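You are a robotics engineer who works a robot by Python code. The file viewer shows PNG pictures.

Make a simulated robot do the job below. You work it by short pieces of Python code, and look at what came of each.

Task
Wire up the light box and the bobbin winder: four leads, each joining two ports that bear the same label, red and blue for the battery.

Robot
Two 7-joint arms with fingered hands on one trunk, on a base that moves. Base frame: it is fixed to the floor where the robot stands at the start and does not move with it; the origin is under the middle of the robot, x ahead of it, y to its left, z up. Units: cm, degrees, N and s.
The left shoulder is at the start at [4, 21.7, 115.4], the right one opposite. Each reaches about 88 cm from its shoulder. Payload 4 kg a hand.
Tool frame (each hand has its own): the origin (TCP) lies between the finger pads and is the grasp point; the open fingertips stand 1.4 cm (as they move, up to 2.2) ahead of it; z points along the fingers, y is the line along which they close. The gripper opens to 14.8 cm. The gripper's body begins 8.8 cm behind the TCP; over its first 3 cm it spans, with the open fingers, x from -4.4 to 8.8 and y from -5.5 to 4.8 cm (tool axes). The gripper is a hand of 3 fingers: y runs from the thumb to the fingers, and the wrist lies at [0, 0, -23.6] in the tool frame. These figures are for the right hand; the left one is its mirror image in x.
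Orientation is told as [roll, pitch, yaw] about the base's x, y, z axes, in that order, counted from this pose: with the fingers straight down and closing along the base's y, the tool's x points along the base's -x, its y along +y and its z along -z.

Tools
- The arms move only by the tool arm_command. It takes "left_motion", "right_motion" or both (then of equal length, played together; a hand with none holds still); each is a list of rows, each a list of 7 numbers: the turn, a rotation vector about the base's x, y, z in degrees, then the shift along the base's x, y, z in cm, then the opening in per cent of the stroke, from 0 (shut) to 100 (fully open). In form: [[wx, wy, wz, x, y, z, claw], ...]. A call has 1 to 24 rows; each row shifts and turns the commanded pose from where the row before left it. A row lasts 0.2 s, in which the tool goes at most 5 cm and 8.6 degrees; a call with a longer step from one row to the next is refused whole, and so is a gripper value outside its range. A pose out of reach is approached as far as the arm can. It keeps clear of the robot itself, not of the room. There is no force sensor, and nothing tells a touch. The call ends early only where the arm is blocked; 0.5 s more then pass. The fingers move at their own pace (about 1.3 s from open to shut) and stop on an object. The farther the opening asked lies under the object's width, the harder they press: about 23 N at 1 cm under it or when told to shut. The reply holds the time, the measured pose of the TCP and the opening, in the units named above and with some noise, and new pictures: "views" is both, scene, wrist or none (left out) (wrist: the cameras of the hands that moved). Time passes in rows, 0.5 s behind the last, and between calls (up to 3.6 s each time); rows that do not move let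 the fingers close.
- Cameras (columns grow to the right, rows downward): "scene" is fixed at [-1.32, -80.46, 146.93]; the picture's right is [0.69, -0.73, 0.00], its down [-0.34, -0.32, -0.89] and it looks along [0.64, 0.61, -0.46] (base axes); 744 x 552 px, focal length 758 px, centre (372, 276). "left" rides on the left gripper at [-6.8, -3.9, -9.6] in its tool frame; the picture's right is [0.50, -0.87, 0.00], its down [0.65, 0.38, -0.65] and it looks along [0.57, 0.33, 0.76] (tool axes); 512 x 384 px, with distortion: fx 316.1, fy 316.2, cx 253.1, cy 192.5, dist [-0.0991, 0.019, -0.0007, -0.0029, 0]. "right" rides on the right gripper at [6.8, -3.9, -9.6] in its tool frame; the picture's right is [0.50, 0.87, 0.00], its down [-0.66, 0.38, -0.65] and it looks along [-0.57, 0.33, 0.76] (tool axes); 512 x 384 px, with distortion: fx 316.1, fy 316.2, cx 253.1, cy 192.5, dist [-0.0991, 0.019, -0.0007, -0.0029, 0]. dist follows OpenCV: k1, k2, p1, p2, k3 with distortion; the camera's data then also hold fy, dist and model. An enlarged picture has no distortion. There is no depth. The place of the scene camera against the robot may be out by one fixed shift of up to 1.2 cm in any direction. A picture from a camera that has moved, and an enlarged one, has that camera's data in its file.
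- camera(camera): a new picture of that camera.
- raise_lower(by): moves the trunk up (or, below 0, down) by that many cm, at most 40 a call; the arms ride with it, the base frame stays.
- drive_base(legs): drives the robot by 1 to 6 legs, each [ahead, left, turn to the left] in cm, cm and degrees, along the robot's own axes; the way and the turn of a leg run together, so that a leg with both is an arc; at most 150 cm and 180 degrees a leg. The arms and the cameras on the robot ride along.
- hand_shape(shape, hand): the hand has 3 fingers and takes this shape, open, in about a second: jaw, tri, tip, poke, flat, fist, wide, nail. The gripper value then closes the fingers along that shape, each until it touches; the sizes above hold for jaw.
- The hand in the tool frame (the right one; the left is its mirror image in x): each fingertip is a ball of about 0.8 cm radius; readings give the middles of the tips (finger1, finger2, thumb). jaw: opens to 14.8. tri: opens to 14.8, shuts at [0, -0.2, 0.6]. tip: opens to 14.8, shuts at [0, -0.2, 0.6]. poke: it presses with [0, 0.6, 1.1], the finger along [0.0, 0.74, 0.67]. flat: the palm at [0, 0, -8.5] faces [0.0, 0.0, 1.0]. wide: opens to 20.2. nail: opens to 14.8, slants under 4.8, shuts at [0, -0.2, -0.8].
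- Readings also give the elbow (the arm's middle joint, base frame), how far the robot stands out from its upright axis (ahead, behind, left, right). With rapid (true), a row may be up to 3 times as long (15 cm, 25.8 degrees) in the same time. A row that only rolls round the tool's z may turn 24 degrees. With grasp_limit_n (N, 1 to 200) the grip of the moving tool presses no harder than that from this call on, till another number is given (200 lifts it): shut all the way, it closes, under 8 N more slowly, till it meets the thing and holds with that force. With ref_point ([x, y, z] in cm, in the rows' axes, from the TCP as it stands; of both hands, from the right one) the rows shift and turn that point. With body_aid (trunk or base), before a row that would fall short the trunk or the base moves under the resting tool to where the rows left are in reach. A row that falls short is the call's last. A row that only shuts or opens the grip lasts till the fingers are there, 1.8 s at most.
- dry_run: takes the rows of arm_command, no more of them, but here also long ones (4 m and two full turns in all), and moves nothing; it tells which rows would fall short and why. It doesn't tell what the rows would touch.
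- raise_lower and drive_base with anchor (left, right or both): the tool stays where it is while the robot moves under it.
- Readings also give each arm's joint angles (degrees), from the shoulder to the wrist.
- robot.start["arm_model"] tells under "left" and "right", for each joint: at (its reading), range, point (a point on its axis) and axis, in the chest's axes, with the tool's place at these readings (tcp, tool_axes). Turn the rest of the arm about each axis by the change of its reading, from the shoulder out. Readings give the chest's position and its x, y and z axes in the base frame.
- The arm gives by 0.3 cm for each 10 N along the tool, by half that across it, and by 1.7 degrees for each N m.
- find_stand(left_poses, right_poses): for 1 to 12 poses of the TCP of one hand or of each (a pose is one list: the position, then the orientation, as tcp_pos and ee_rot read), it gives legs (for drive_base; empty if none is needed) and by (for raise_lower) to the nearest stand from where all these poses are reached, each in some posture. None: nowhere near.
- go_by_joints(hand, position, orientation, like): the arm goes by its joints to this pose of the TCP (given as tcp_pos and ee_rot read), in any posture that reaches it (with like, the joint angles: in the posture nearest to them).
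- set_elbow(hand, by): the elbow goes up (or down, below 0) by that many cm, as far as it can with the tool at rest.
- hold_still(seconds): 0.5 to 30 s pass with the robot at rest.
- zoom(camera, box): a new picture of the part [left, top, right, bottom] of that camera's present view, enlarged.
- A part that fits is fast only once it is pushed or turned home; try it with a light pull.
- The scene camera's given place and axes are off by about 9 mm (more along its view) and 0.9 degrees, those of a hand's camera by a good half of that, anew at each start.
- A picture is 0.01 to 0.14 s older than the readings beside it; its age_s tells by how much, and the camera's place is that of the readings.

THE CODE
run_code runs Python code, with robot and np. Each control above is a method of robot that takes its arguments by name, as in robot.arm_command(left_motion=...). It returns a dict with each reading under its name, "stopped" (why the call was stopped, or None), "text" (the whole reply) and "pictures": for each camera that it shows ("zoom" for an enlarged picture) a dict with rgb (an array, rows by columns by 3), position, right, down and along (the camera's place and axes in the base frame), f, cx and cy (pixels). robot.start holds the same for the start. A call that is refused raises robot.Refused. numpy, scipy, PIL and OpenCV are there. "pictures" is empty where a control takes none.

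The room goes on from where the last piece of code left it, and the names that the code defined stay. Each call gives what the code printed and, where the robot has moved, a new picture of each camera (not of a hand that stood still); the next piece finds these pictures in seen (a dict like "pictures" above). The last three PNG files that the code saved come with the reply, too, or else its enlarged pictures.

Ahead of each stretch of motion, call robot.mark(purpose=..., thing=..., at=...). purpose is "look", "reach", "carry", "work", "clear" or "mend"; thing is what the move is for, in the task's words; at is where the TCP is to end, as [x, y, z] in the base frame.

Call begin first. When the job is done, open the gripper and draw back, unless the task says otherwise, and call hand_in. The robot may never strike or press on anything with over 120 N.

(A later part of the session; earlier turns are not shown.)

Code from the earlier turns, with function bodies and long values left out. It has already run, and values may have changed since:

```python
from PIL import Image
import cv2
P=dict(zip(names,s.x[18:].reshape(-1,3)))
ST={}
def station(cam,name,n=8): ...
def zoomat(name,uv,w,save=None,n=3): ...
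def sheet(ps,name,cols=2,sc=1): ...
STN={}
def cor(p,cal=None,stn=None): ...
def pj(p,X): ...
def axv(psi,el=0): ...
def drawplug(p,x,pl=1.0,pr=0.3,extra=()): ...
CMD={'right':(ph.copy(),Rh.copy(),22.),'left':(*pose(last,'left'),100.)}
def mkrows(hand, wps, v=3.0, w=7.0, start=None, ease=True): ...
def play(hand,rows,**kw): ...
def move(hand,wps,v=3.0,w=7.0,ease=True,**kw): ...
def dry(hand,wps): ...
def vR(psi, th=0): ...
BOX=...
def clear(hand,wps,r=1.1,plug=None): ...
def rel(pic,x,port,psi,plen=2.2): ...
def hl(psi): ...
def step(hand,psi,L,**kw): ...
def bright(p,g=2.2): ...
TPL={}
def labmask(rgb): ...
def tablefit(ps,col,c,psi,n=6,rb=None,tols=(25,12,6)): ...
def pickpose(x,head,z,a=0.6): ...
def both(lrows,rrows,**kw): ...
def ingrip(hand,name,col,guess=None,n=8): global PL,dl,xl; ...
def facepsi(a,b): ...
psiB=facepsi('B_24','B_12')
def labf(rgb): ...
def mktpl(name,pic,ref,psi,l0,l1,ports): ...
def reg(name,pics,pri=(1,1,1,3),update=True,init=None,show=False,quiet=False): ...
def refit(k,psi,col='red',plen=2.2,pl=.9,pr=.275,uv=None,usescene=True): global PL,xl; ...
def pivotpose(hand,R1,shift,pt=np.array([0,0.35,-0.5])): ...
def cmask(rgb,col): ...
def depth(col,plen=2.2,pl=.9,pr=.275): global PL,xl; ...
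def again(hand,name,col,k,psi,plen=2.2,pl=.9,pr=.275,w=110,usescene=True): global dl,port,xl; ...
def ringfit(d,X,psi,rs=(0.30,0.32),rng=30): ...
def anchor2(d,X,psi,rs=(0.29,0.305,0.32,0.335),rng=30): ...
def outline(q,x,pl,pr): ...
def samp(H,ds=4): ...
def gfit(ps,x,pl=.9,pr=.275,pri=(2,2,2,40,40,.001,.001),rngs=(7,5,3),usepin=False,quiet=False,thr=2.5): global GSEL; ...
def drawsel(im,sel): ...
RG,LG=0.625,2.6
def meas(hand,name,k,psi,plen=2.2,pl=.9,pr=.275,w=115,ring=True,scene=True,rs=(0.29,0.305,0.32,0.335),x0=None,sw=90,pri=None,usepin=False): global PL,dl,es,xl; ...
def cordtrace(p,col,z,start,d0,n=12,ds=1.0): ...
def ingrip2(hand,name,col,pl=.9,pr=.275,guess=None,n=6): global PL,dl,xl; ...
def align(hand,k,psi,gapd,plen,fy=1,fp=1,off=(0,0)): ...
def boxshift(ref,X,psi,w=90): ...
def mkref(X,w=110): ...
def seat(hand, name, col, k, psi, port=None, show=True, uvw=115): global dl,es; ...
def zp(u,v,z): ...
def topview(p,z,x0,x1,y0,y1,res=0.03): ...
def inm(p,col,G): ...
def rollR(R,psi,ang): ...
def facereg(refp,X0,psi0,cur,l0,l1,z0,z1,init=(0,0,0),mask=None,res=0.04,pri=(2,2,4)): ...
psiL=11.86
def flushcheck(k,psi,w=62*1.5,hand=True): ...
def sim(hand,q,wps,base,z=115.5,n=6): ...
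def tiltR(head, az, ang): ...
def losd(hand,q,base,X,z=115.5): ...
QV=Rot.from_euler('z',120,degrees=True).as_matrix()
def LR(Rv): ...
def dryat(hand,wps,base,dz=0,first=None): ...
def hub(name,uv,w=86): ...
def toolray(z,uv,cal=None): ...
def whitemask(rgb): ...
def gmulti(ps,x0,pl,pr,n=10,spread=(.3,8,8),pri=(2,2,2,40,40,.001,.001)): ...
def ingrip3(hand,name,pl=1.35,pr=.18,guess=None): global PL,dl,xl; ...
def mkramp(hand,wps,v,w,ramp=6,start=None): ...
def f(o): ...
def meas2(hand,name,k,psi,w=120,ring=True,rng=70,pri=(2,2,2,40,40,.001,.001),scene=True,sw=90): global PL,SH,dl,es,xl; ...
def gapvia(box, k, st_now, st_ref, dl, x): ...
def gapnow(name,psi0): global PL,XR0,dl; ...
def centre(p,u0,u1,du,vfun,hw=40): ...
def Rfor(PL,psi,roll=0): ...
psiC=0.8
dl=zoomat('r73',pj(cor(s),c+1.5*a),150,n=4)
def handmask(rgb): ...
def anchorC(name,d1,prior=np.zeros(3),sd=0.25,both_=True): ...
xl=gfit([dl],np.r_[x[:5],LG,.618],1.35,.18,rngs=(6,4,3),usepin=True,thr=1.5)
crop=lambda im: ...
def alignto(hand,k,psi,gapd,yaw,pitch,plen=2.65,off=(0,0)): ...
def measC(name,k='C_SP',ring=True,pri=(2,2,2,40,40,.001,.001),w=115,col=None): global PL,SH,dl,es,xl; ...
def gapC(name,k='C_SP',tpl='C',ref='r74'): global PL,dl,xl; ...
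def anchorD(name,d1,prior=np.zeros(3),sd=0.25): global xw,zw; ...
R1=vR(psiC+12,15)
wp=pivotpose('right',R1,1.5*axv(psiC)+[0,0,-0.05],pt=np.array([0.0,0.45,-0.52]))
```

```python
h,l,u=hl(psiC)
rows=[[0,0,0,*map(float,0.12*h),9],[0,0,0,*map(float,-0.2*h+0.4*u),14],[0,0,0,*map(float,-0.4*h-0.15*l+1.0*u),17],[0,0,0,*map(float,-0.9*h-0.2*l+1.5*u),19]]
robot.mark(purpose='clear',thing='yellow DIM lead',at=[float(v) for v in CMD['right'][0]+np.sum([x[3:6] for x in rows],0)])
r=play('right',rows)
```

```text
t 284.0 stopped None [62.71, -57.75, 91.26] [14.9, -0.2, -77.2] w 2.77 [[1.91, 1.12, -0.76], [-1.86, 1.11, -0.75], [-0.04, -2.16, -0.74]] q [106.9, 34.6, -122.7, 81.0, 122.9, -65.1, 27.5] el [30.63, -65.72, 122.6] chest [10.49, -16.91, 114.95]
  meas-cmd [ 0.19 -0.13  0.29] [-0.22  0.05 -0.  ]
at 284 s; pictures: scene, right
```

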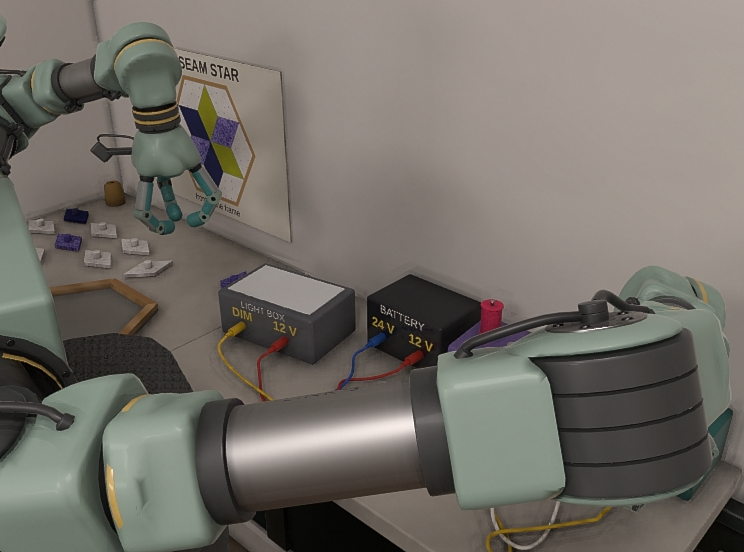

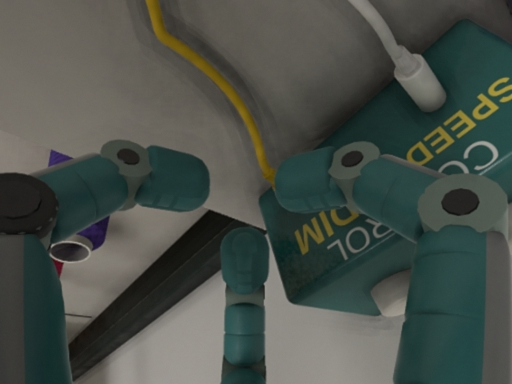

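```python
sc=station('scene','s',n=4)
ims=[]
for k,psi in(('LB_DIM',psiL),('LB_12',psiL),('B_24',psiB),('B_12',psiB)):
    es=zoomat('s',pj(cor(sc),P[k]-1.2*axv(psi)),124,n=8);x=np.r_[P[k]-1.3*axv(psi),psi,0,LG,RG]
    x1=gfit([es],x,pri=(.5,.5,.3,1,1,.001,.001),rngs=(10,6,4,3));print(k,end=' ');rel(es,x1,P[k],psi,1.3)
    uv=np.int32(pj(cor(es),x[:3]));ims.append(cv2.resize(bright(es,1.7)['rgb'][uv[1]-170:uv[1]+110,uv[0]-170:uv[0]+190],None,fx=2,fy=2,interpolation=cv2.INTER_CUBIC))
sheet(ims,'a',cols=2,sc=1)
```

```text
s pos [ -1.32 -80.46 146.93] sd [0. 0. 0.] rot sd [0. 0. 0.]
gfit [53.93  1.5  88.9 ] psi 11.9 el -0.1 L 2.60 r 0.625 n [(55, 0)] med 0.25
LB_DIM tip rel port: ahead 0.12 left 0.15 up -0.06 | yaw -0.0 pitch -0.1
gfit [55.49 -6.41 88.98] psi 11.8 el -0.6 L 2.60 r 0.625 n [(57, 0)] med 0.23
LB_12 tip rel port: ahead 0.03 left 0.06 up 0.02 | yaw -0.1 pitch -0.6
gfit [ 65.87 -15.82  88.89] psi 1.5 el 0.0 L 2.60 r 0.625 n [(56, 0)] med 0.24
B_24 tip rel port: ahead 0.09 left 0.06 up -0.06 | yaw 0.7 pitch 0.0
gfit [ 65.91 -22.84  88.96] psi 0.7 el -0.7 L 2.60 r 0.625 n [(57, 0)] med 0.22
B_12 tip rel port: ahead 0.03 left 0.01 up 0.00 | yaw -0.1 pitch -0.7
at 284 s; pictures: a.png
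```

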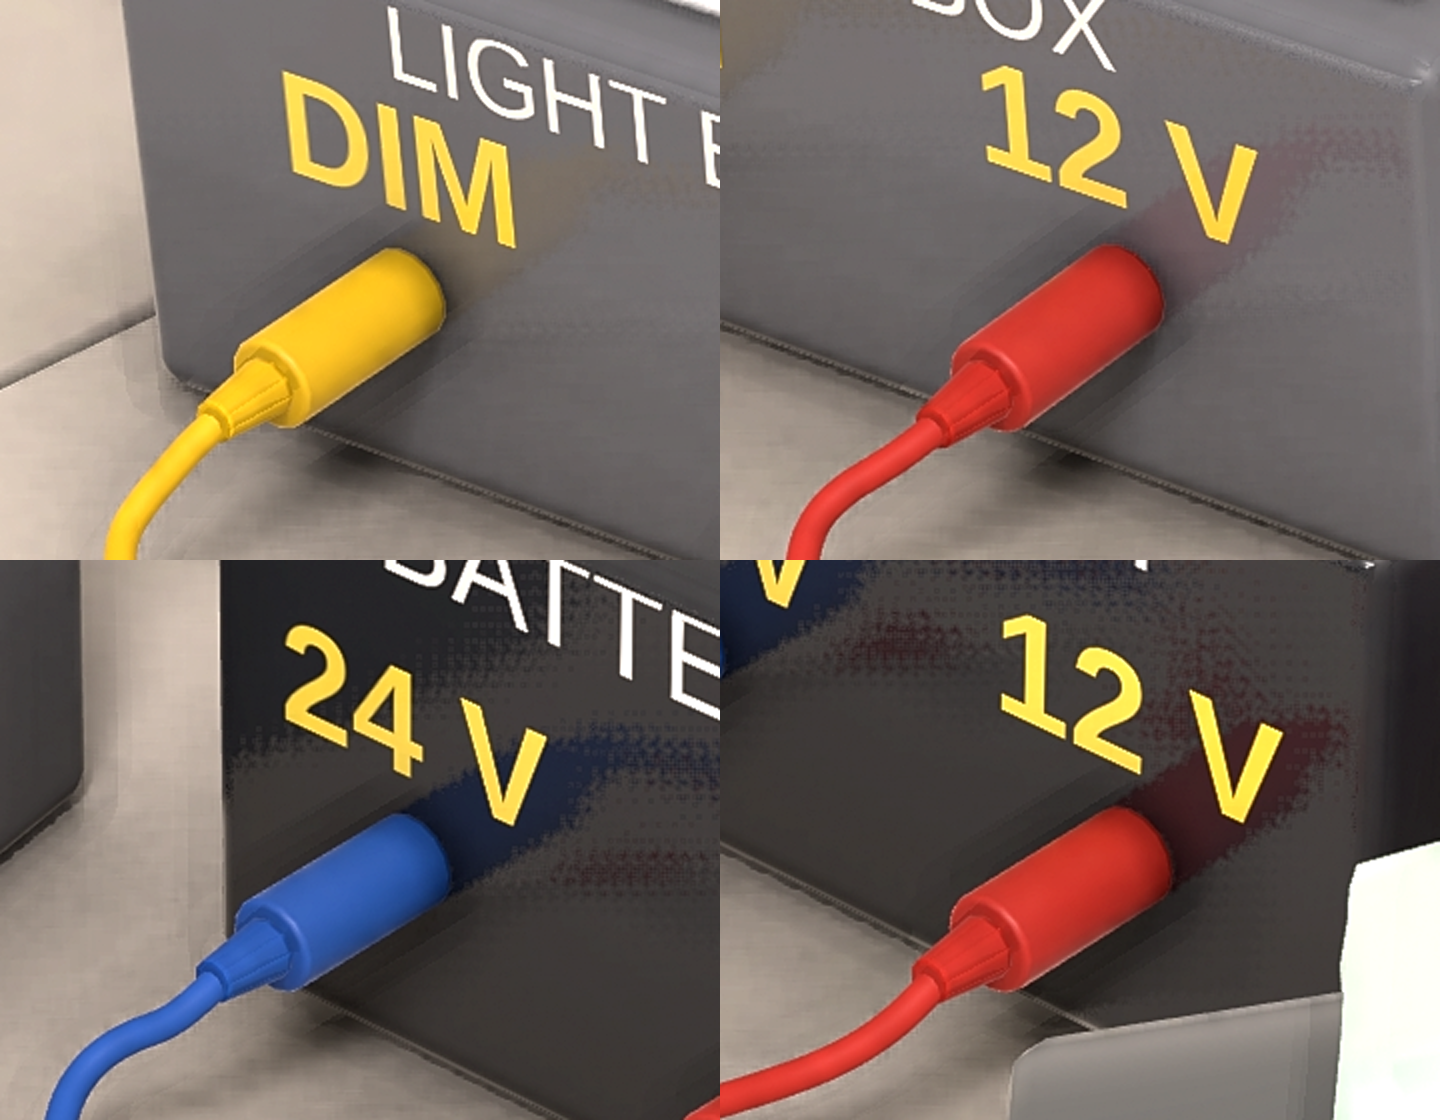

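```python
wr=[((58,-55.5,97),vR(16,11),28),((52,-43,104),vR(28,5),70),((47,-28,107),vR(42,0),100)]
pL,RL,cL=CMD['left'];wl=[((48,14,108),RL,100)]
clear('right',wr);dry('right',wr);dry('left',wl)
rr=mkrows('right',wr,v=3.0,w=6);ll=mkrows('left',wl,v=0.6,w=6)
print(len(rr),len(ll))
```

```text
{'C': (2.61, 9, 0.02)}
every row is in reach
right fingertips at the last pose, as now bent (base frame): [[46.7, -26.0, 108.0], [49.2, -28.8, 108.0], [45.5, -29.6, 108.0]]
every row is in reach
left fingertips at the last pose, as now bent (base frame): [[45.9, 13.6, 108.6], [49.1, 12.5, 108.9], [48.5, 15.9, 108.9]]
16 14
at 284 s; pictures: scene
```

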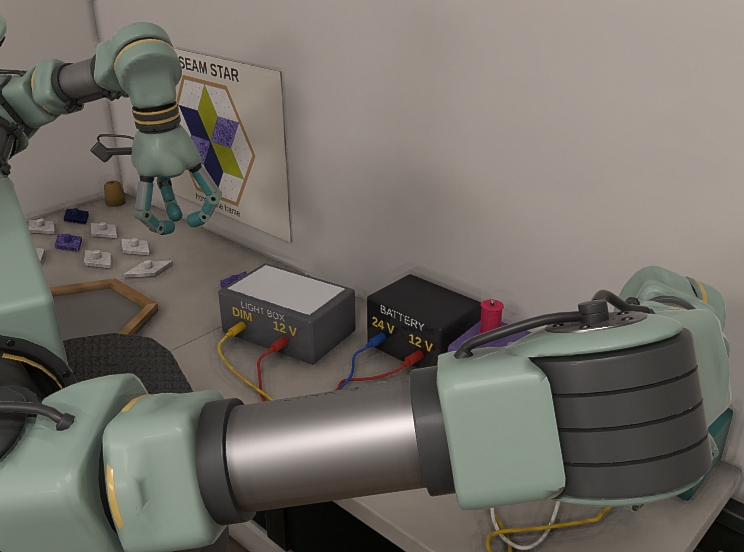

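```python
robot.mark(purpose='clear',thing='the four leads',at=[47.0,-28.0,107.0])
r=both(ll,rr)
sc=station('scene','s',n=4)
ims=[]
for k,X,psi in(('W_24',[65.7,-32.75,88.95],5.6),('W_SP',[66.5,-40.7,88.95],5.6),('C_SP',P['C_SP'],psiC),('C_DIM',P['C_DIM'],psiC)):
    X=np.array(X);es=zoomat('s',pj(cor(sc),X-1.2*axv(psi)),124,n=8);x=np.r_[X-1.3*axv(psi),psi,0,LG,RG]
    x1=gfit([es],x,pri=(.5,.5,.3,1,1,.001,.001),rngs=(14,8,4,3));print(k,end=' ');rel(es,x1,X,psi,1.3)
    uv=np.int32(pj(cor(es),x[:3]));ims.append(cv2.resize(bright(es,1.4)['rgb'][uv[1]-170:uv[1]+110,uv[0]-170:uv[0]+190],None,fx=2,fy=2,interpolation=cv2.INTER_CUBIC))
sheet(ims,'a',cols=2,sc=1)
```

```text
t 287.6 stopped None [47.97, 14.02, 107.93] [-2.5, 4.4, 160.0] w 14.71 [[-7.13, 4.09, 0.62], [7.08, 4.13, 0.59], [0.0, -8.11, 0.58]] q [121.3, 86.9, -82.0, 133.6, -130.8, 154.4, 73.9] el [35.52, 36.04, 118.06] chest [10.5, -16.79, 115.16]
t 287.6 stopped None [47.38, -28.14, 107.26] [-0.2, -0.1, -48.3] w 14.66 [[7.11, 4.07, 0.41], [-7.16, 4.1, 0.54], [-0.04, -8.24, 0.62]] q [133.0, 9.9, -113.0, 106.3, 152.8, -81.9, 43.7] el [32.44, -50.6, 139.32] chest [10.5, -16.79, 115.16]
s pos [ -1.32 -80.46 146.93] sd [0. 0. 0.] rot sd [0. 0. 0.]
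gfit [ 64.36 -32.93  88.92] psi 6.3 el -0.0 L 2.60 r 0.625 n [(59, 0)] med 0.23
W_24 tip rel port: ahead -0.05 left -0.04 up -0.03 | yaw 0.7 pitch -0.0
gfit [ 65.16 -40.85  88.93] psi 5.1 el 0.0 L 2.60 r 0.613 n [(61, 0)] med 0.04
W_SP tip rel port: ahead -0.05 left -0.03 up -0.02 | yaw -0.5 pitch 0.0
gfit [ 66.48 -50.19  88.97] psi 1.7 el 0.2 L 2.60 r 0.613 n [(66, 0)] med 0.01
C_SP tip rel port: ahead 0.11 left -0.05 up 0.03 | yaw 0.9 pitch 0.2
gfit [ 66.63 -57.51  88.96] psi 0.5 el -0.2 L 2.60 r 0.616 n [(70, 0)] med 0.02
C_DIM tip rel port: ahead 0.17 left -0.05 up 0.01 | yaw -0.3 pitch -0.2
at 288 s; pictures: scene, right, left, a.png
```

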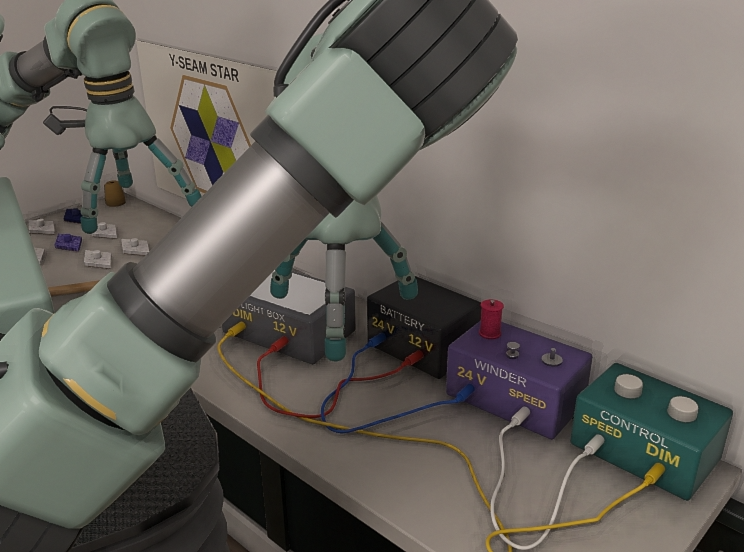

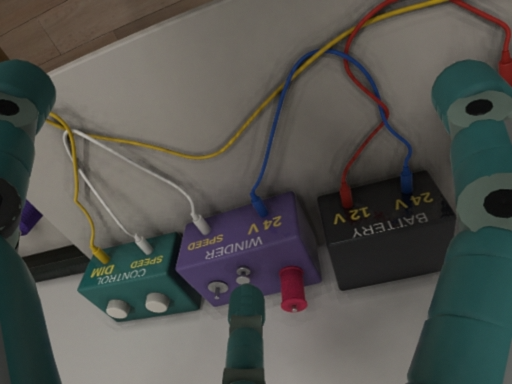

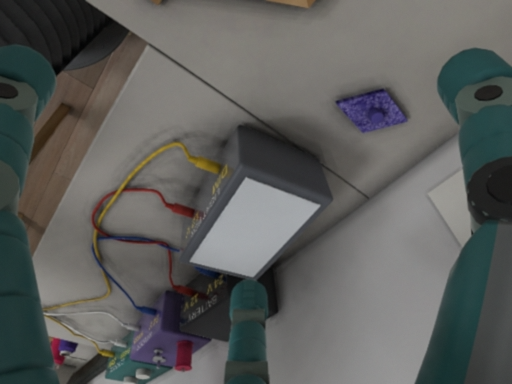

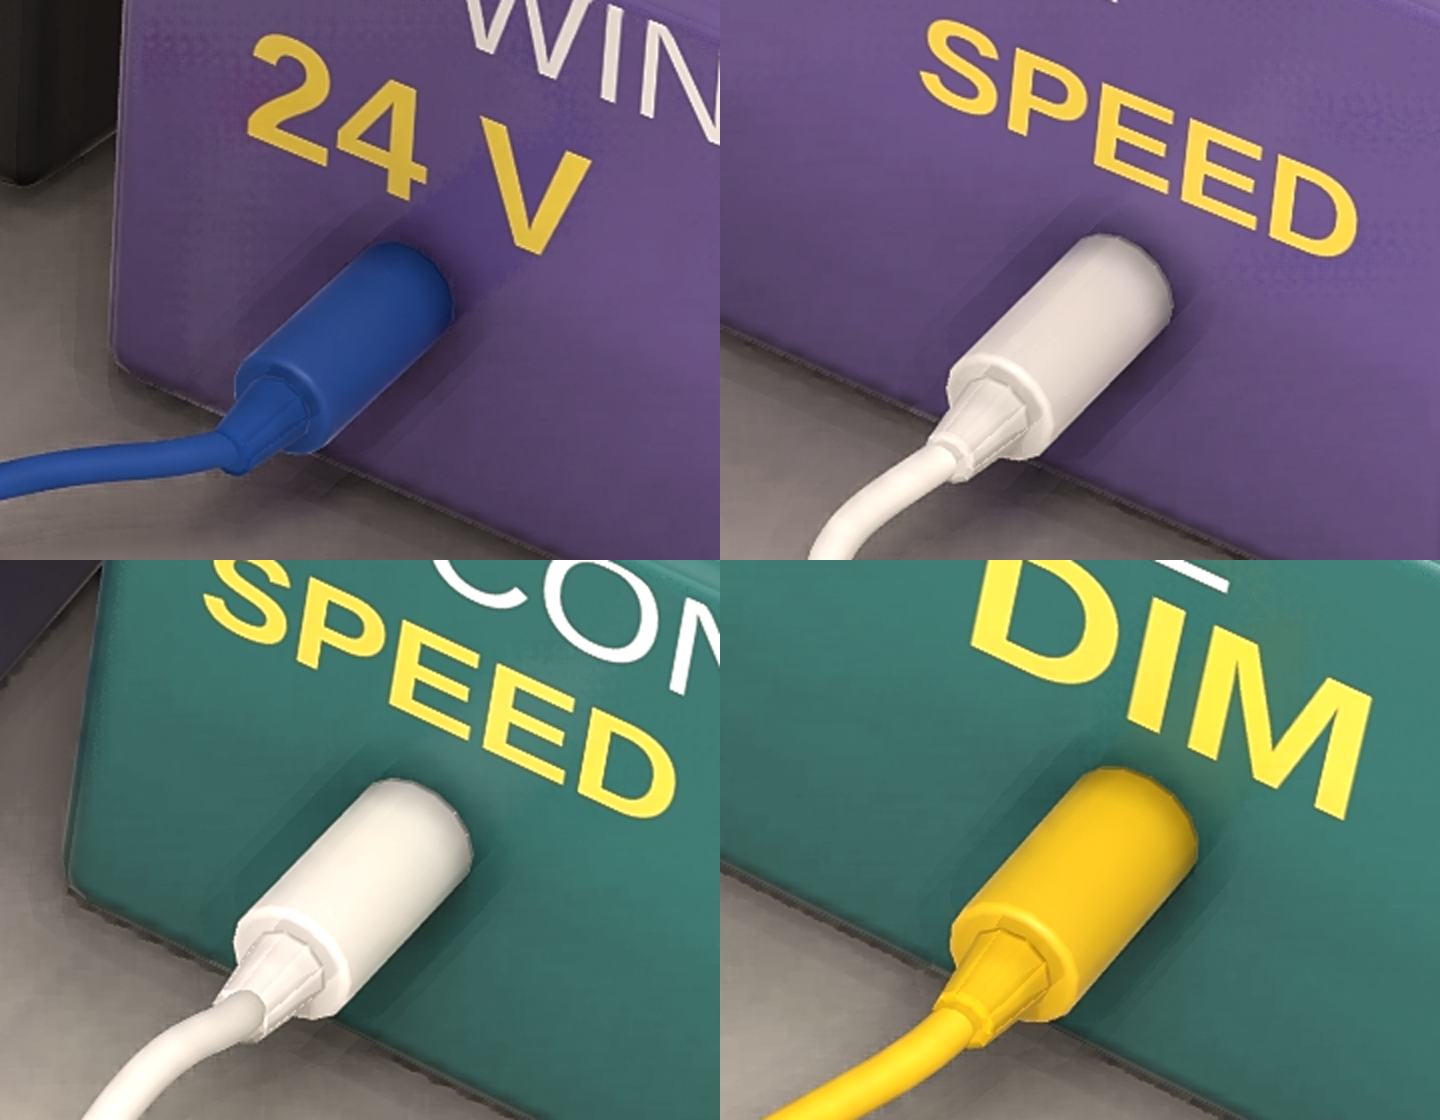

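```python
print({k:(list(v['ports']),v['pose'].round(2)) for k,v in TPL.items()})
def gapS(tplname,regname,k,X,psi,init,w=124,ctr=None):
    X=np.array(X);es=zoomat('s',pj(cor(sc),X+[0,0,0.6] if ctr is None else np.array(ctr)),w,n=8)
    old=TPL.get(regname);TPL[regname]=TPL[tplname]
    try: xb,ob=reg(regname,[es],update=False,pri=(1,1,.05,.5),init=init)
    finally:
        if old is not None: TPL[regname]=old
    Xp=ob[k];x1=gmulti([es],np.r_[Xp-1.3*axv(psi),psi,0,LG,.618],.01,.005,n=4,spread=(.08,.01,.01),pri=(.5,.5,.3,1,1,.001,.001))
    e=rel(es,x1,Xp,psi,1.3);v=Xp-cor(es)['position'];v/=np.linalg.norm(v);v=np.array(hl(psi))@v
    t=-(e[1]*v[1]+e[2]*v[2])/(v[1]**2+v[2]**2);print('==',k,'shoulder gap %.2f'%(-(e[0]+t*v[0])),'off-axis',(e+t*v)[1:])
try:
    gapS('C_old','C','C_SP',[67.78,-50.15,88.95],psiC,[67.78,-50.15,88.95,psiC])
    gapS('C','C','C_DIM',[67.93,-57.5,88.95],psiC,[67.93,-57.5,88.95,psiC])
except Exception as e_: print(e_)
a=robot.start['pictures']['scene']['rgb'];b=sc['rgb']
Image.fromarray(np.hstack([a,b])).save('a.png')
```

```text
{'LB': (['LB_12', 'LB_DIM'], array([56.96, -6.25, 88.9 , 11.2 ])), 'B': (['B_12', 'B_24'], array([ 67.18, -22.84,  88.95,   0.82])), 'W': (['W_24', 'W_SP'], array([ 64.89, -32.66,  88.95,   2.  ])), 'C': (['C_DIM'], array([ 67.76, -57.45,  88.95,   0.8 ])), 'C_old': (['C_SP'], array([ 67.57, -50.11,  88.95,   0.8 ]))}
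reg C [ 67.68 -50.16  89.05   1.05] moved [ 0.12 -0.06  0.1   0.25] rms 0.078 seen 1.00
gmulti 74
gfit [ 66.41 -50.22  89.03] psi 1.8 el 0.2 L 2.60 r 0.612 n [(74, 0)] med 0.00
tip rel port: ahead 0.02 left -0.02 up -0.02 | yaw 1.0 pitch 0.2
== C_SP shoulder gap -0.01 off-axis [-0.02 -0.01]
reg C [ 67.93 -57.5   88.94   0.45] moved [ 0.17 -0.05 -0.01 -0.35] rms 0.059 seen 1.00
gmulti 78
gfit [ 66.74 -57.48  88.87] psi 0.5 el -0.2 L 2.60 r 0.618 n [(78, 0)] med 0.03
tip rel port: ahead 0.11 left 0.04 up -0.08 | yaw -0.3 pitch -0.2
== C_DIM shoulder gap -0.01 off-axis [0.01 0.  ]
at 288 s; pictures: a.png
```

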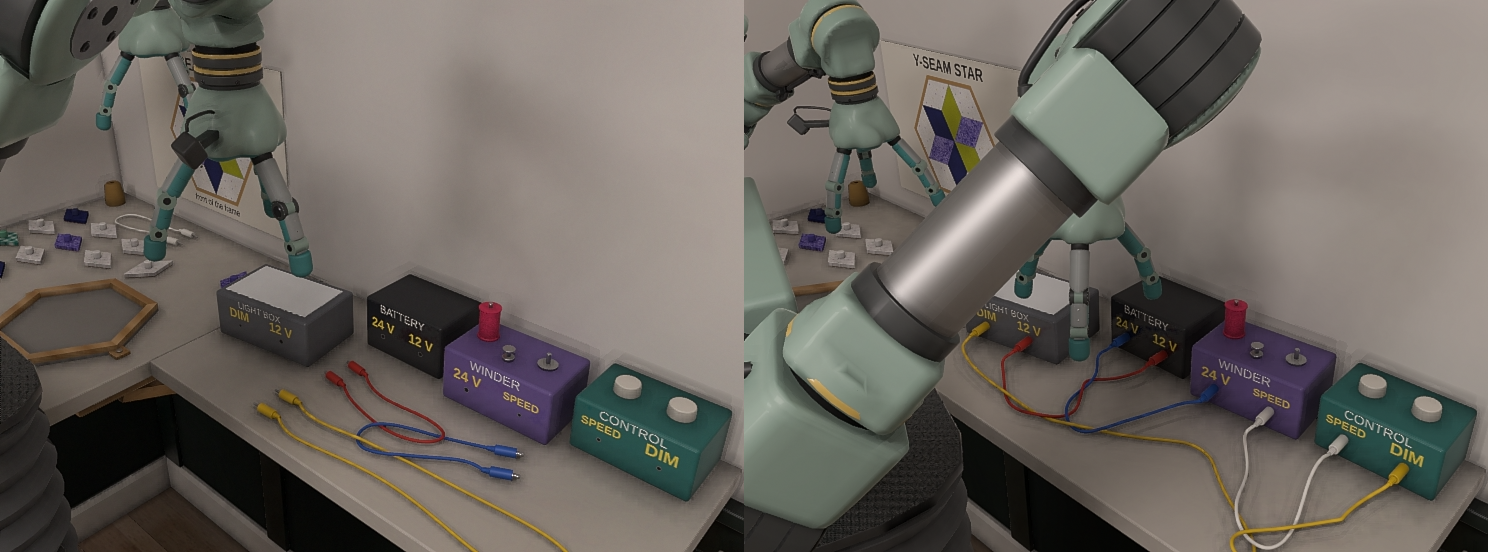

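```python
def gapAll(tpl,init,ctr,w=200):
    es=zoomat('s',pj(cor(sc),np.array(ctr)),w,n=8)
    xb,ob=reg(tpl,[es],update=False,pri=(1,1,.05,3),init=init);psi=xb[3]
    for k,Xp in ob.items():
        e2=zoomat('s',pj(cor(sc),Xp-1.2*axv(psi)),124,n=8)
        x1=gmulti([e2],np.r_[Xp-1.3*axv(psi),psi,0,LG,.618],.01,.005,n=4,spread=(.08,.01,.01),pri=(.5,.5,.3,1,1,.001,.001))
        e=rel(e2,x1,Xp,psi,1.3);v=Xp-cor(e2)['position'];v/=np.linalg.norm(v);v=np.array(hl(psi))@v
        t=-(e[1]*v[1]+e[2]*v[2])/(v[1]**2+v[2]**2);print('==',k,'shoulder gap %.2f'%(-(e[0]+t*v[0])),'off-axis',(e+t*v)[1:])
for a_ in(('W',[65.66,-32.78,88.95,5.6],[66,-36.7,90]),('B',[67.18,-22.84,88.95,.8],[67.1,-19.3,90]),('LB',[56.76,-6.2,88.95,11.8],[56,-2.3,90])):
    try: gapAll(*a_)
    except Exception as e_: print(a_[0],e_)
```

```text
reg W [ 65.64 -32.82  88.95   5.63] moved [ 0.75 -0.17 -0.    3.63] rms 0.021 seen 0.99
gmulti 58
gfit [ 64.22 -33.05  89.06] psi 6.3 el 0.0 L 2.60 r 0.618 n [(67, 0)] med 0.48
tip rel port: ahead -0.14 left -0.07 up 0.11 | yaw 0.6 pitch 0.0
== W_24 shoulder gap 0.01 off-axis [0.01 0.  ]
gmulti 70
gfit [ 65.34 -40.74  88.76] psi 5.1 el 0.0 L 2.60 r 0.618 n [(70, 0)] med 0.23
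tip rel port: ahead 0.23 left 0.12 up -0.12 | yaw -0.5 pitch 0.0
== W_SP shoulder gap -0.05 off-axis [0.04 0.02]
reg B [ 67.17 -22.86  88.95   0.79] moved [-0.01 -0.02  0.01 -0.03] rms 0.034 seen 0.99
gmulti 56
gfit [ 65.72 -23.02  89.15] psi -0.0 el -0.2 L 2.60 r 0.618 n [(64, 0)] med 0.28
tip rel port: ahead -0.16 left -0.16 up 0.19 | yaw -0.8 pitch -0.2
== B_12 shoulder gap -0.06 off-axis [0.01 0.01]
gmulti 55
gfit [ 65.75 -15.95  89.01] psi 0.9 el 0.6 L 2.60 r 0.618 n [(62, 0)] med 0.25
tip rel port: ahead -0.03 left -0.06 up 0.07 | yaw 0.1 pitch 0.6
== B_24 shoulder gap -0.05 off-axis [0.01 0.01]
reg LB [56.91 -5.98 88.81 11.32] moved [-0.04  0.27 -0.09  0.12] rms 0.100 seen 0.99
gmulti 60
gfit [55.57 -6.32 88.91] psi 11.4 el -0.2 L 2.60 r 0.618 n [(63, 0)] med 0.42
tip rel port: ahead -0.08 left -0.08 up 0.09 | yaw 0.1 pitch -0.2
== LB_12 shoulder gap -0.02 off-axis [0.01 0.01]
gmulti 61
gfit [53.99  1.59 88.84] psi 11.5 el 0.1 L 2.60 r 0.618 n [(61, 0)] med 0.03
tip rel port: ahead -0.08 left 0.02 up -0.01 | yaw 0.1 pitch 0.1
== LB_DIM shoulder gap 0.10 off-axis [0.01 0.01]
at 288 s; pictures: 1724_zoom.png, 1725_zoom.png, 1726_zoom.png
```

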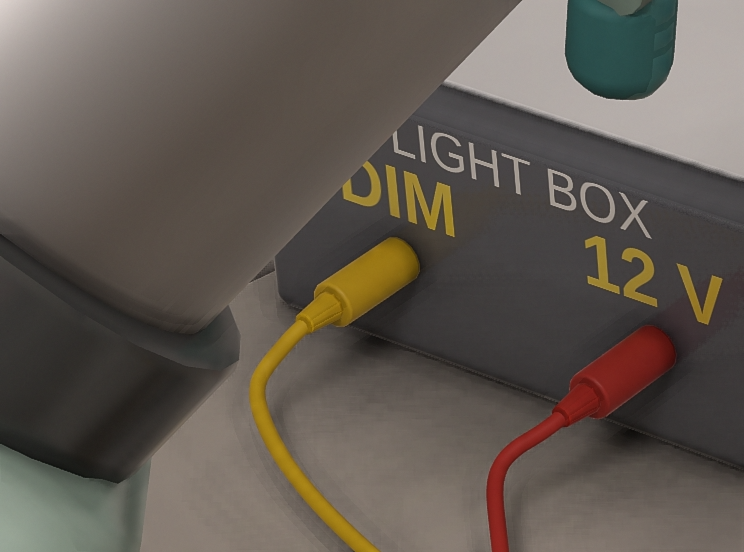

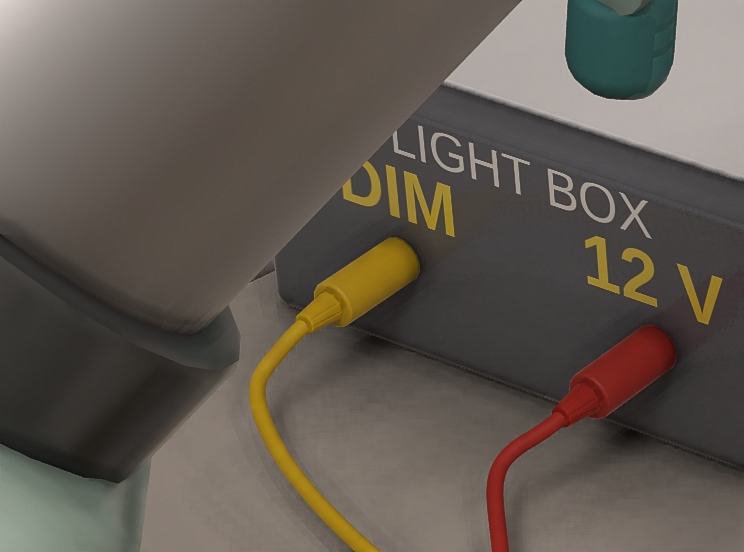

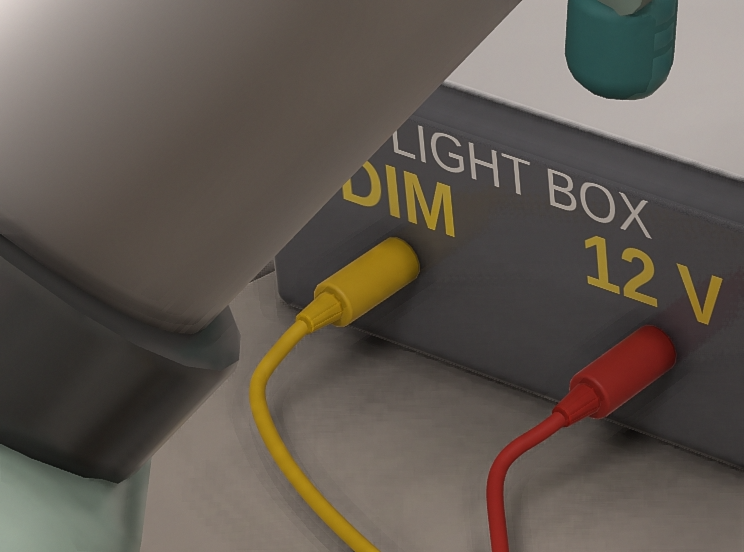

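```python
T=dict(TPL['LB']);lat=T['loc'][...,1];print(lat.min(),lat.max(),T['ports'])
keepc=lat[0]<T['ports']['LB_DIM'][1]-0.3
for k in('m','loc','near','rgb'):T[k]=np.ascontiguousarray(T[k][:,keepc])
TPL['LB2']=T
gapAll('LB2',[56.76,-6.2,88.95,11.8],[56,-2.3,90],w=140)
Image.fromarray(cv2.resize(T['rgb'],None,fx=3,fy=3)).save('b.png')
zl=zoomat('l14',(0,0),64,n=1) if False else None
sl=station('left','l15',n=2);z1=zoomat('l15',pj(cor(sl),P['LB_DIM']-0.8*axv(psiL)),86,n=6)
Image.fromarray(bright(z1,1.5)['rgb']).resize((1024,768),Image.BICUBIC).save('a.png')
```

```text
-2.979999999999712 10.5 {'LB_12': array([0., 0., 0.]), 'LB_DIM': array([-0.  ,  7.97,  0.04])}
reg LB2 [56.8  -6.12 88.91 11.27] moved [-0.15  0.13  0.01  0.07] rms 0.022 seen 0.99
gmulti 58
gfit [55.48 -6.44 89.  ] psi 11.3 el -0.2 L 2.60 r 0.618 n [(63, 0)] med 0.40
tip rel port: ahead -0.06 left -0.05 up 0.08 | yaw 0.1 pitch -0.2
== LB_12 shoulder gap -0.02 off-axis [0.02 0.02]
gmulti 61
gfit [53.91  1.47 88.92] psi 11.5 el 0.1 L 2.60 r 0.618 n [(61, 0)] med 0.01
tip rel port: ahead -0.06 left 0.05 up -0.03 | yaw 0.2 pitch 0.1
== LB_DIM shoulder gap 0.10 off-axis [0.01 0.01]
l15 pos [ 42.12  19.81 117.19] sd [0. 0. 0.] rot sd [0. 0. 0.]
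at 288 s; pictures: b.png, a.png
```

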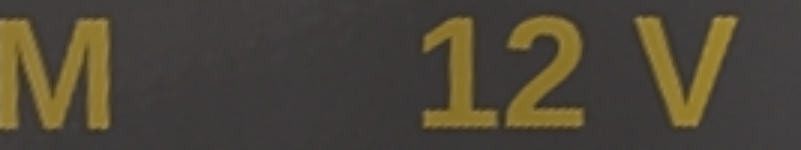

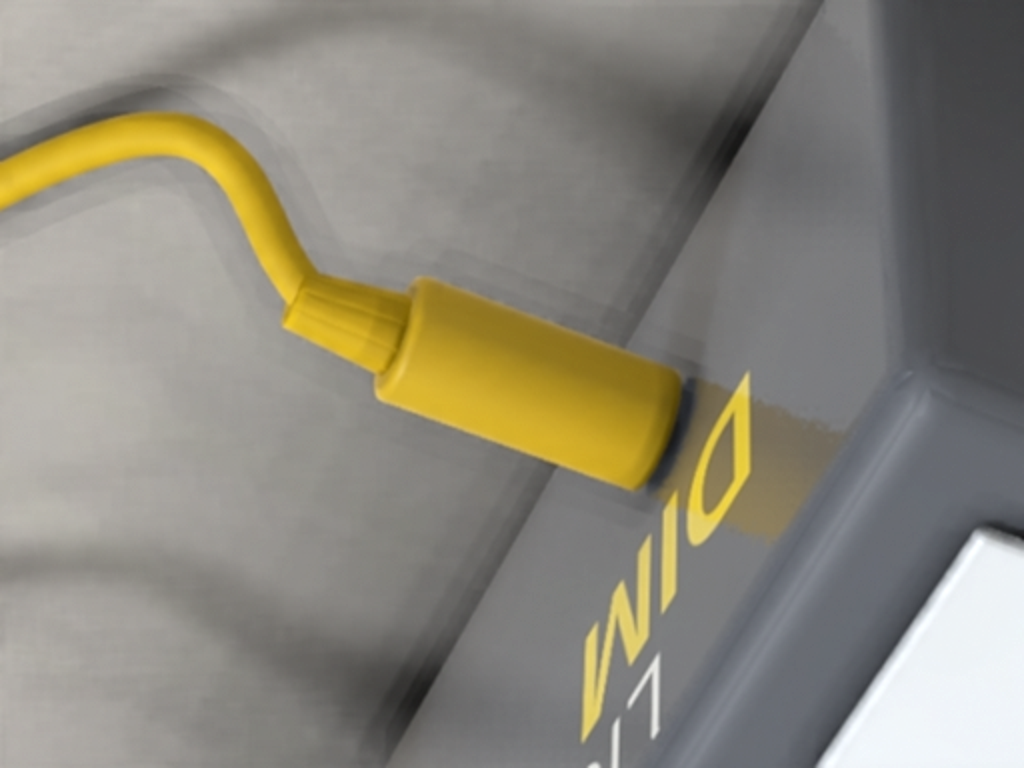

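```python
ims=[]
for k,psi in(('LB_DIM',psiL),('LB_12',psiL),('B_12',psiB)):
    z=zoomat('l15',pj(cor(sl),P[k]-0.8*axv(psi)),86,n=8);ims.append(z)
sheet([bright(z,1.6)['rgb'] for z in ims],'a',cols=3,sc=1.3)
```

```text
at 288 s; pictures: a.png
```

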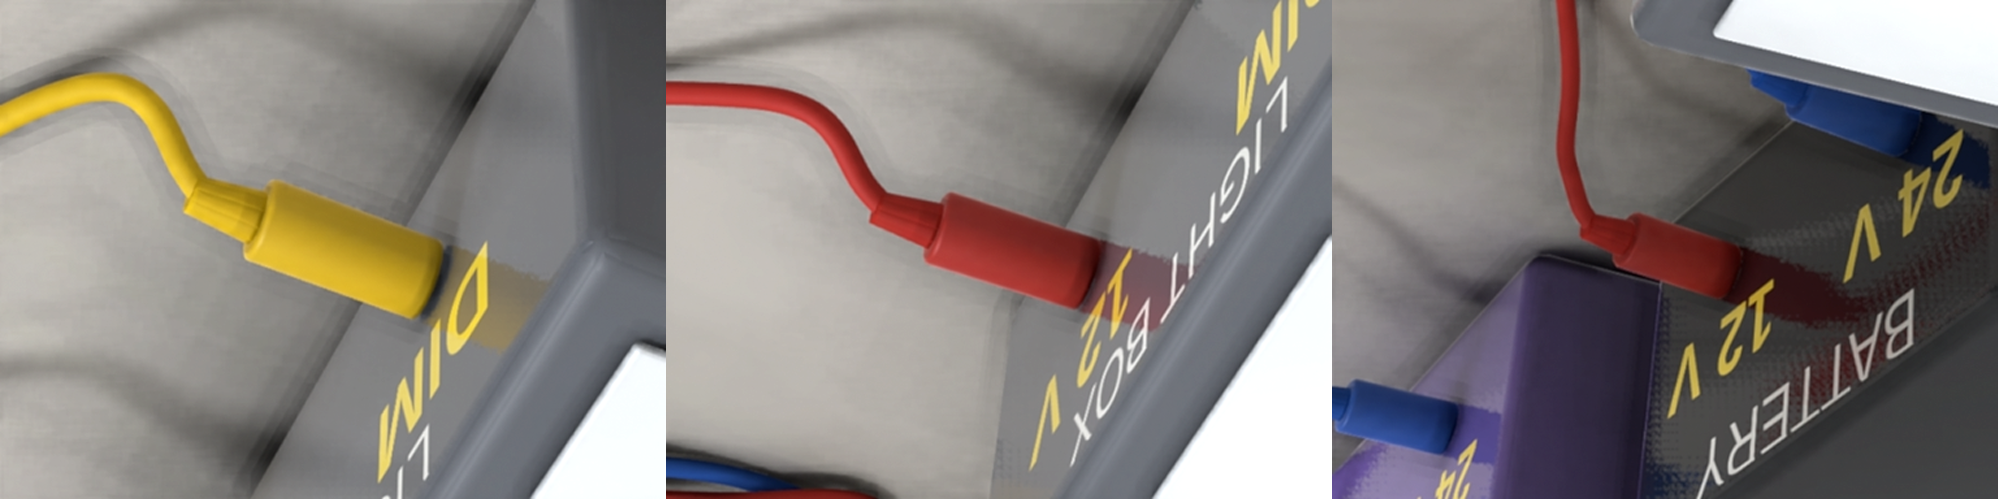

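```python
STN.pop('l15',None)
zz=zoomat('l15',pj(cor(sl),np.array([56,-2.3,90])),140,n=8)
xb,ob=reg('LB',[zz],update=False,pri=(1,1,1,2),init=[56.8,-6.12,88.91,11.27],show=True);psi=xb[3]
out=[]
for k,z in(('LB_DIM',ims[0]),('LB_12',ims[1])):
    Xp=ob[k];x1=gmulti([z],np.r_[Xp-1.3*axv(psi),psi,0,LG,.618],.01,.005,n=5,spread=(.08,.01,.01),pri=(.5,.5,.3,2,2,.001,.001))
    e=rel(z,x1,Xp,psi,1.3);v=Xp-cor(z)['position'];v/=np.linalg.norm(v);v=np.array(hl(psi))@v;print('view',v)
    t=-(e[1]*v[1]+e[2]*v[2])/(v[1]**2+v[2]**2);print('==',k,'shoulder gap %.2f'%(-(e[0]+t*v[0])),'off-axis',(e+t*v)[1:])
    uv=np.int32(pj(cor(z),Xp));out.append(cv2.resize(bright(z,1.6)['rgb'][uv[1]-60:uv[1]+60,uv[0]-80:uv[0]+60],None,fx=5,fy=5,interpolation=cv2.INTER_CUBIC))
sheet(out,'a',cols=2,sc=1)
```

```text
reg LB [56.97 -6.28 88.25 11.53] moved [ 0.01 -0.03 -0.66  0.33] rms 0.374 seen 0.99
gmulti 79
gfit [54.61  1.11 88.35] psi 12.0 el 0.4 L 2.60 r 0.618 n [(86, 0)] med 0.24
tip rel port: ahead 0.47 left -0.25 up 0.07 | yaw 0.5 pitch 0.4
view [ 0.25 -0.57 -0.79]
== LB_DIM shoulder gap -0.44 off-axis [-0.2   0.15]
gmulti 72
gfit [56.52 -7.16 88.02] psi 11.2 el 1.0 L 2.60 r 0.618 n [(73, 0)] med 0.23
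tip rel port: ahead 0.68 left -0.78 up -0.20 | yaw -0.3 pitch 1.0
view [ 0.22 -0.69 -0.69]
== LB_12 shoulder gap -0.52 off-axis [-0.29  0.29]
at 288 s; pictures: b.png, a.png
```

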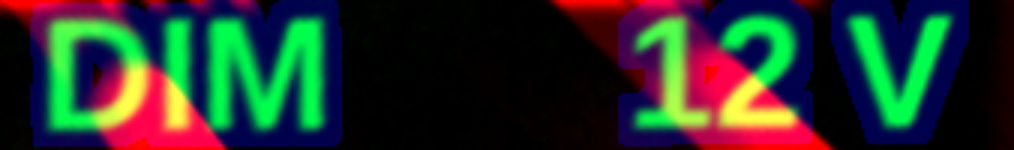

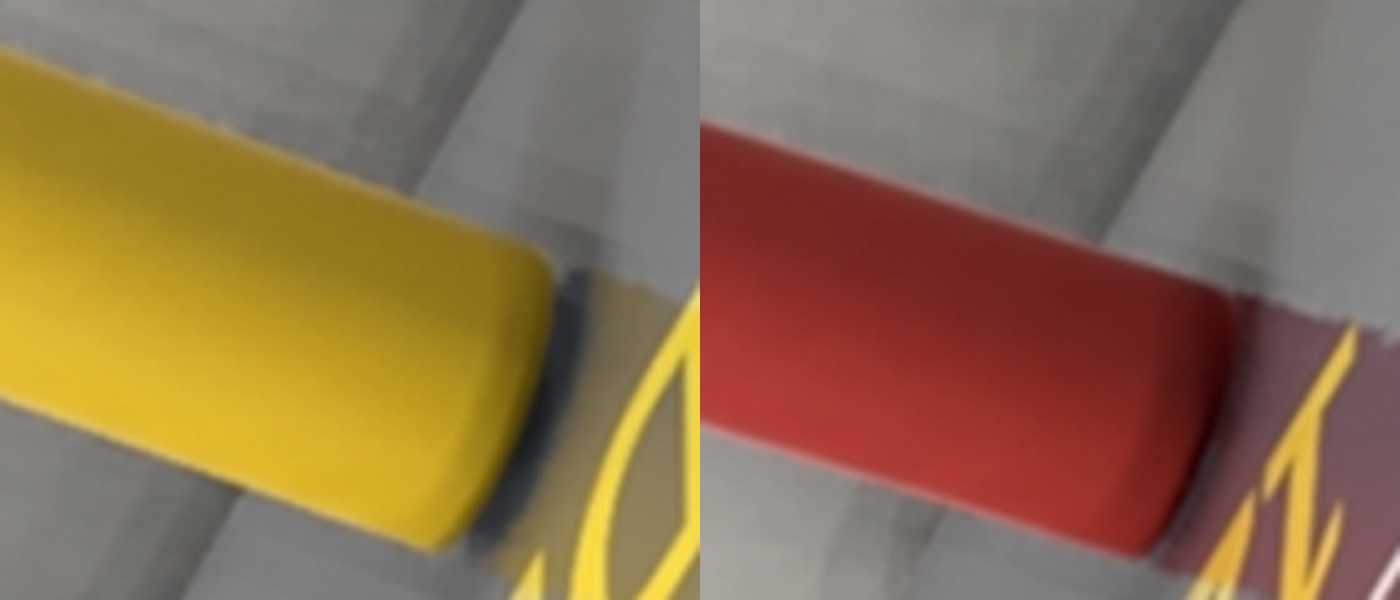

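```python
xb,ob=reg('LB',[zz],update=False,pri=(1,1,1,2),init=[57.6,-6.65,88.25,11.27],show=True);psi=xb[3]
for k,z in(('LB_DIM',ims[0]),('LB_12',ims[1])):
    Xp=ob[k];x1=gmulti([z],np.r_[Xp-1.3*axv(psi),psi,0,LG,.618],.01,.005,n=5,spread=(.08,.01,.01),pri=(.5,.5,.3,2,2,.001,.001))
    e=rel(z,x1,Xp,psi,1.3);v=Xp-cor(z)['position'];v/=np.linalg.norm(v);v=np.array(hl(psi))@v;print('view',v)
    t=-(e[1]*v[1]+e[2]*v[2])/(v[1]**2+v[2]**2);print('==',k,'shoulder gap %.2f'%(-(e[0]+t*v[0])),'off-axis',(e+t*v)[1:])
print(QV); print(CMD)
```

```text
reg LB [57.37 -6.15 88.78 11.69] moved [ 0.41  0.1  -0.12  0.48] rms 0.137 seen 0.99
gmulti 81
gfit [54.59  1.14 88.4 ] psi 12.1 el 0.5 L 2.60 r 0.618 n [(86, 0)] med 0.26
tip rel port: ahead 0.06 left -0.26 up -0.41 | yaw 0.4 pitch 0.5
view [ 0.26 -0.57 -0.78]
== LB_DIM shoulder gap 0.07 off-axis [ 0.03 -0.02]
gmulti 65
gfit [56.14 -6.34 88.88] psi 11.6 el 1.4 L 2.60 r 0.598 n [(70, 0)] med 0.23
tip rel port: ahead 0.06 left 0.06 up 0.13 | yaw -0.0 pitch 1.4
view [ 0.23 -0.69 -0.68]
== LB_12 shoulder gap -0.10 off-axis [-0.04  0.04]
[[-0.5  -0.87  0.  ]
 [ 0.87 -0.5   0.  ]
 [ 0.    0.    1.  ]]
{'right': (array([ 47., -28., 107.]), array([[-0.67,  0.74, -0.  ],
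       [ 0.74,  0.67,  0.  ],
       [-0.  , -0.  , -1.  ]]), 100.0), 'left': (array([ 48.,  14., 108.]), array([[ 0.94, -0.34,  0.09],
       [-0.34, -0.94,  0.02],
       [ 0.08, -0.04, -1.  ]]), 100.0)}
at 288 s; pictures: b.png
```

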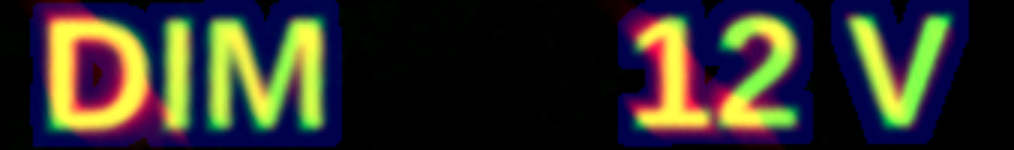

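```python
psiL=11.4;P['LB_12']=np.array([56.80,-6.12,88.92]);P['LB_DIM']=np.array([55.23,1.70,88.92])
BOX['LB']=(P['LB_12'][:2],psiL,-4.4,12.4,11.0,93.6)
sr=station('right','r96',n=2);out=[]
for nm,s_,X in(('l15',sl,[66.2,-32.8,88.9]),('l15',sl,[67.0,-40.7,88.9]),('l15',sl,[68.3,-50.2,88.9]),('r96',sr,[65.9,-32.8,88.9]),('r96',sr,[66.7,-40.7,88.9]),('r96',sr,[67.4,-15.9,88.9])):
    z=zoomat(nm,pj(cor(s_),np.array(X)),86,n=8);uv=np.int32(pj(cor(z),np.array(X)));uv=np.clip(uv,[90,70],[422,314])
    out.append(cv2.resize(bright(z,1.7)['rgb'][uv[1]-70:uv[1]+70,uv[0]-90:uv[0]+90],None,fx=3.4,fy=3.4,interpolation=cv2.INTER_CUBIC))
sheet(out,'a',cols=3,sc=1)
Rv=vR(psiL+8,16);Rg=LR(Rv);Xt=P['LB_DIM']-3.71*axv(psiL)
gL=Xt-Rv@np.array([0,0.45,-0.6]);print(gL)
hov=gL-1.2*axv(psiL)+[0,0,3.2]
wl=[(hov+[-1,2.5,7],LR(vR(psiL+6,12)),22),(hov,Rg,14)]
clear('left',wl+[(gL-0.15*axv(psiL)+[0,0,1.3],Rg,13),(gL,Rg,13)],r=1.75);dry('left',wl+[(gL,Rg,13),(gL+axv(psiL),Rg,0)])
```

```text
r96 pos [ 39.85 -25.76 116.94] sd [0. 0. 0.] rot sd [0. 0. 0.]
[51.34  0.88 88.22]
{'LB': (0.46, 10, 1.0)}
left hand would fall short: row 1, 2, 3, 4 (row 1: joint 4 at its end (1 is at the shoulder); short by 5.8 cm and 4.0 degrees; the last pose is in reach with the trunk moved by 5.0 cm; with body_aid the robot looks for a place from which the rows are in reach)
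left fingertips at the last pose, as now bent (base frame): [[45.0, -1.5, 85.3], [58.5, -4.3, 88.7], [53.8, 9.1, 88.7]]
at 288 s; pictures: scene, a.png
```

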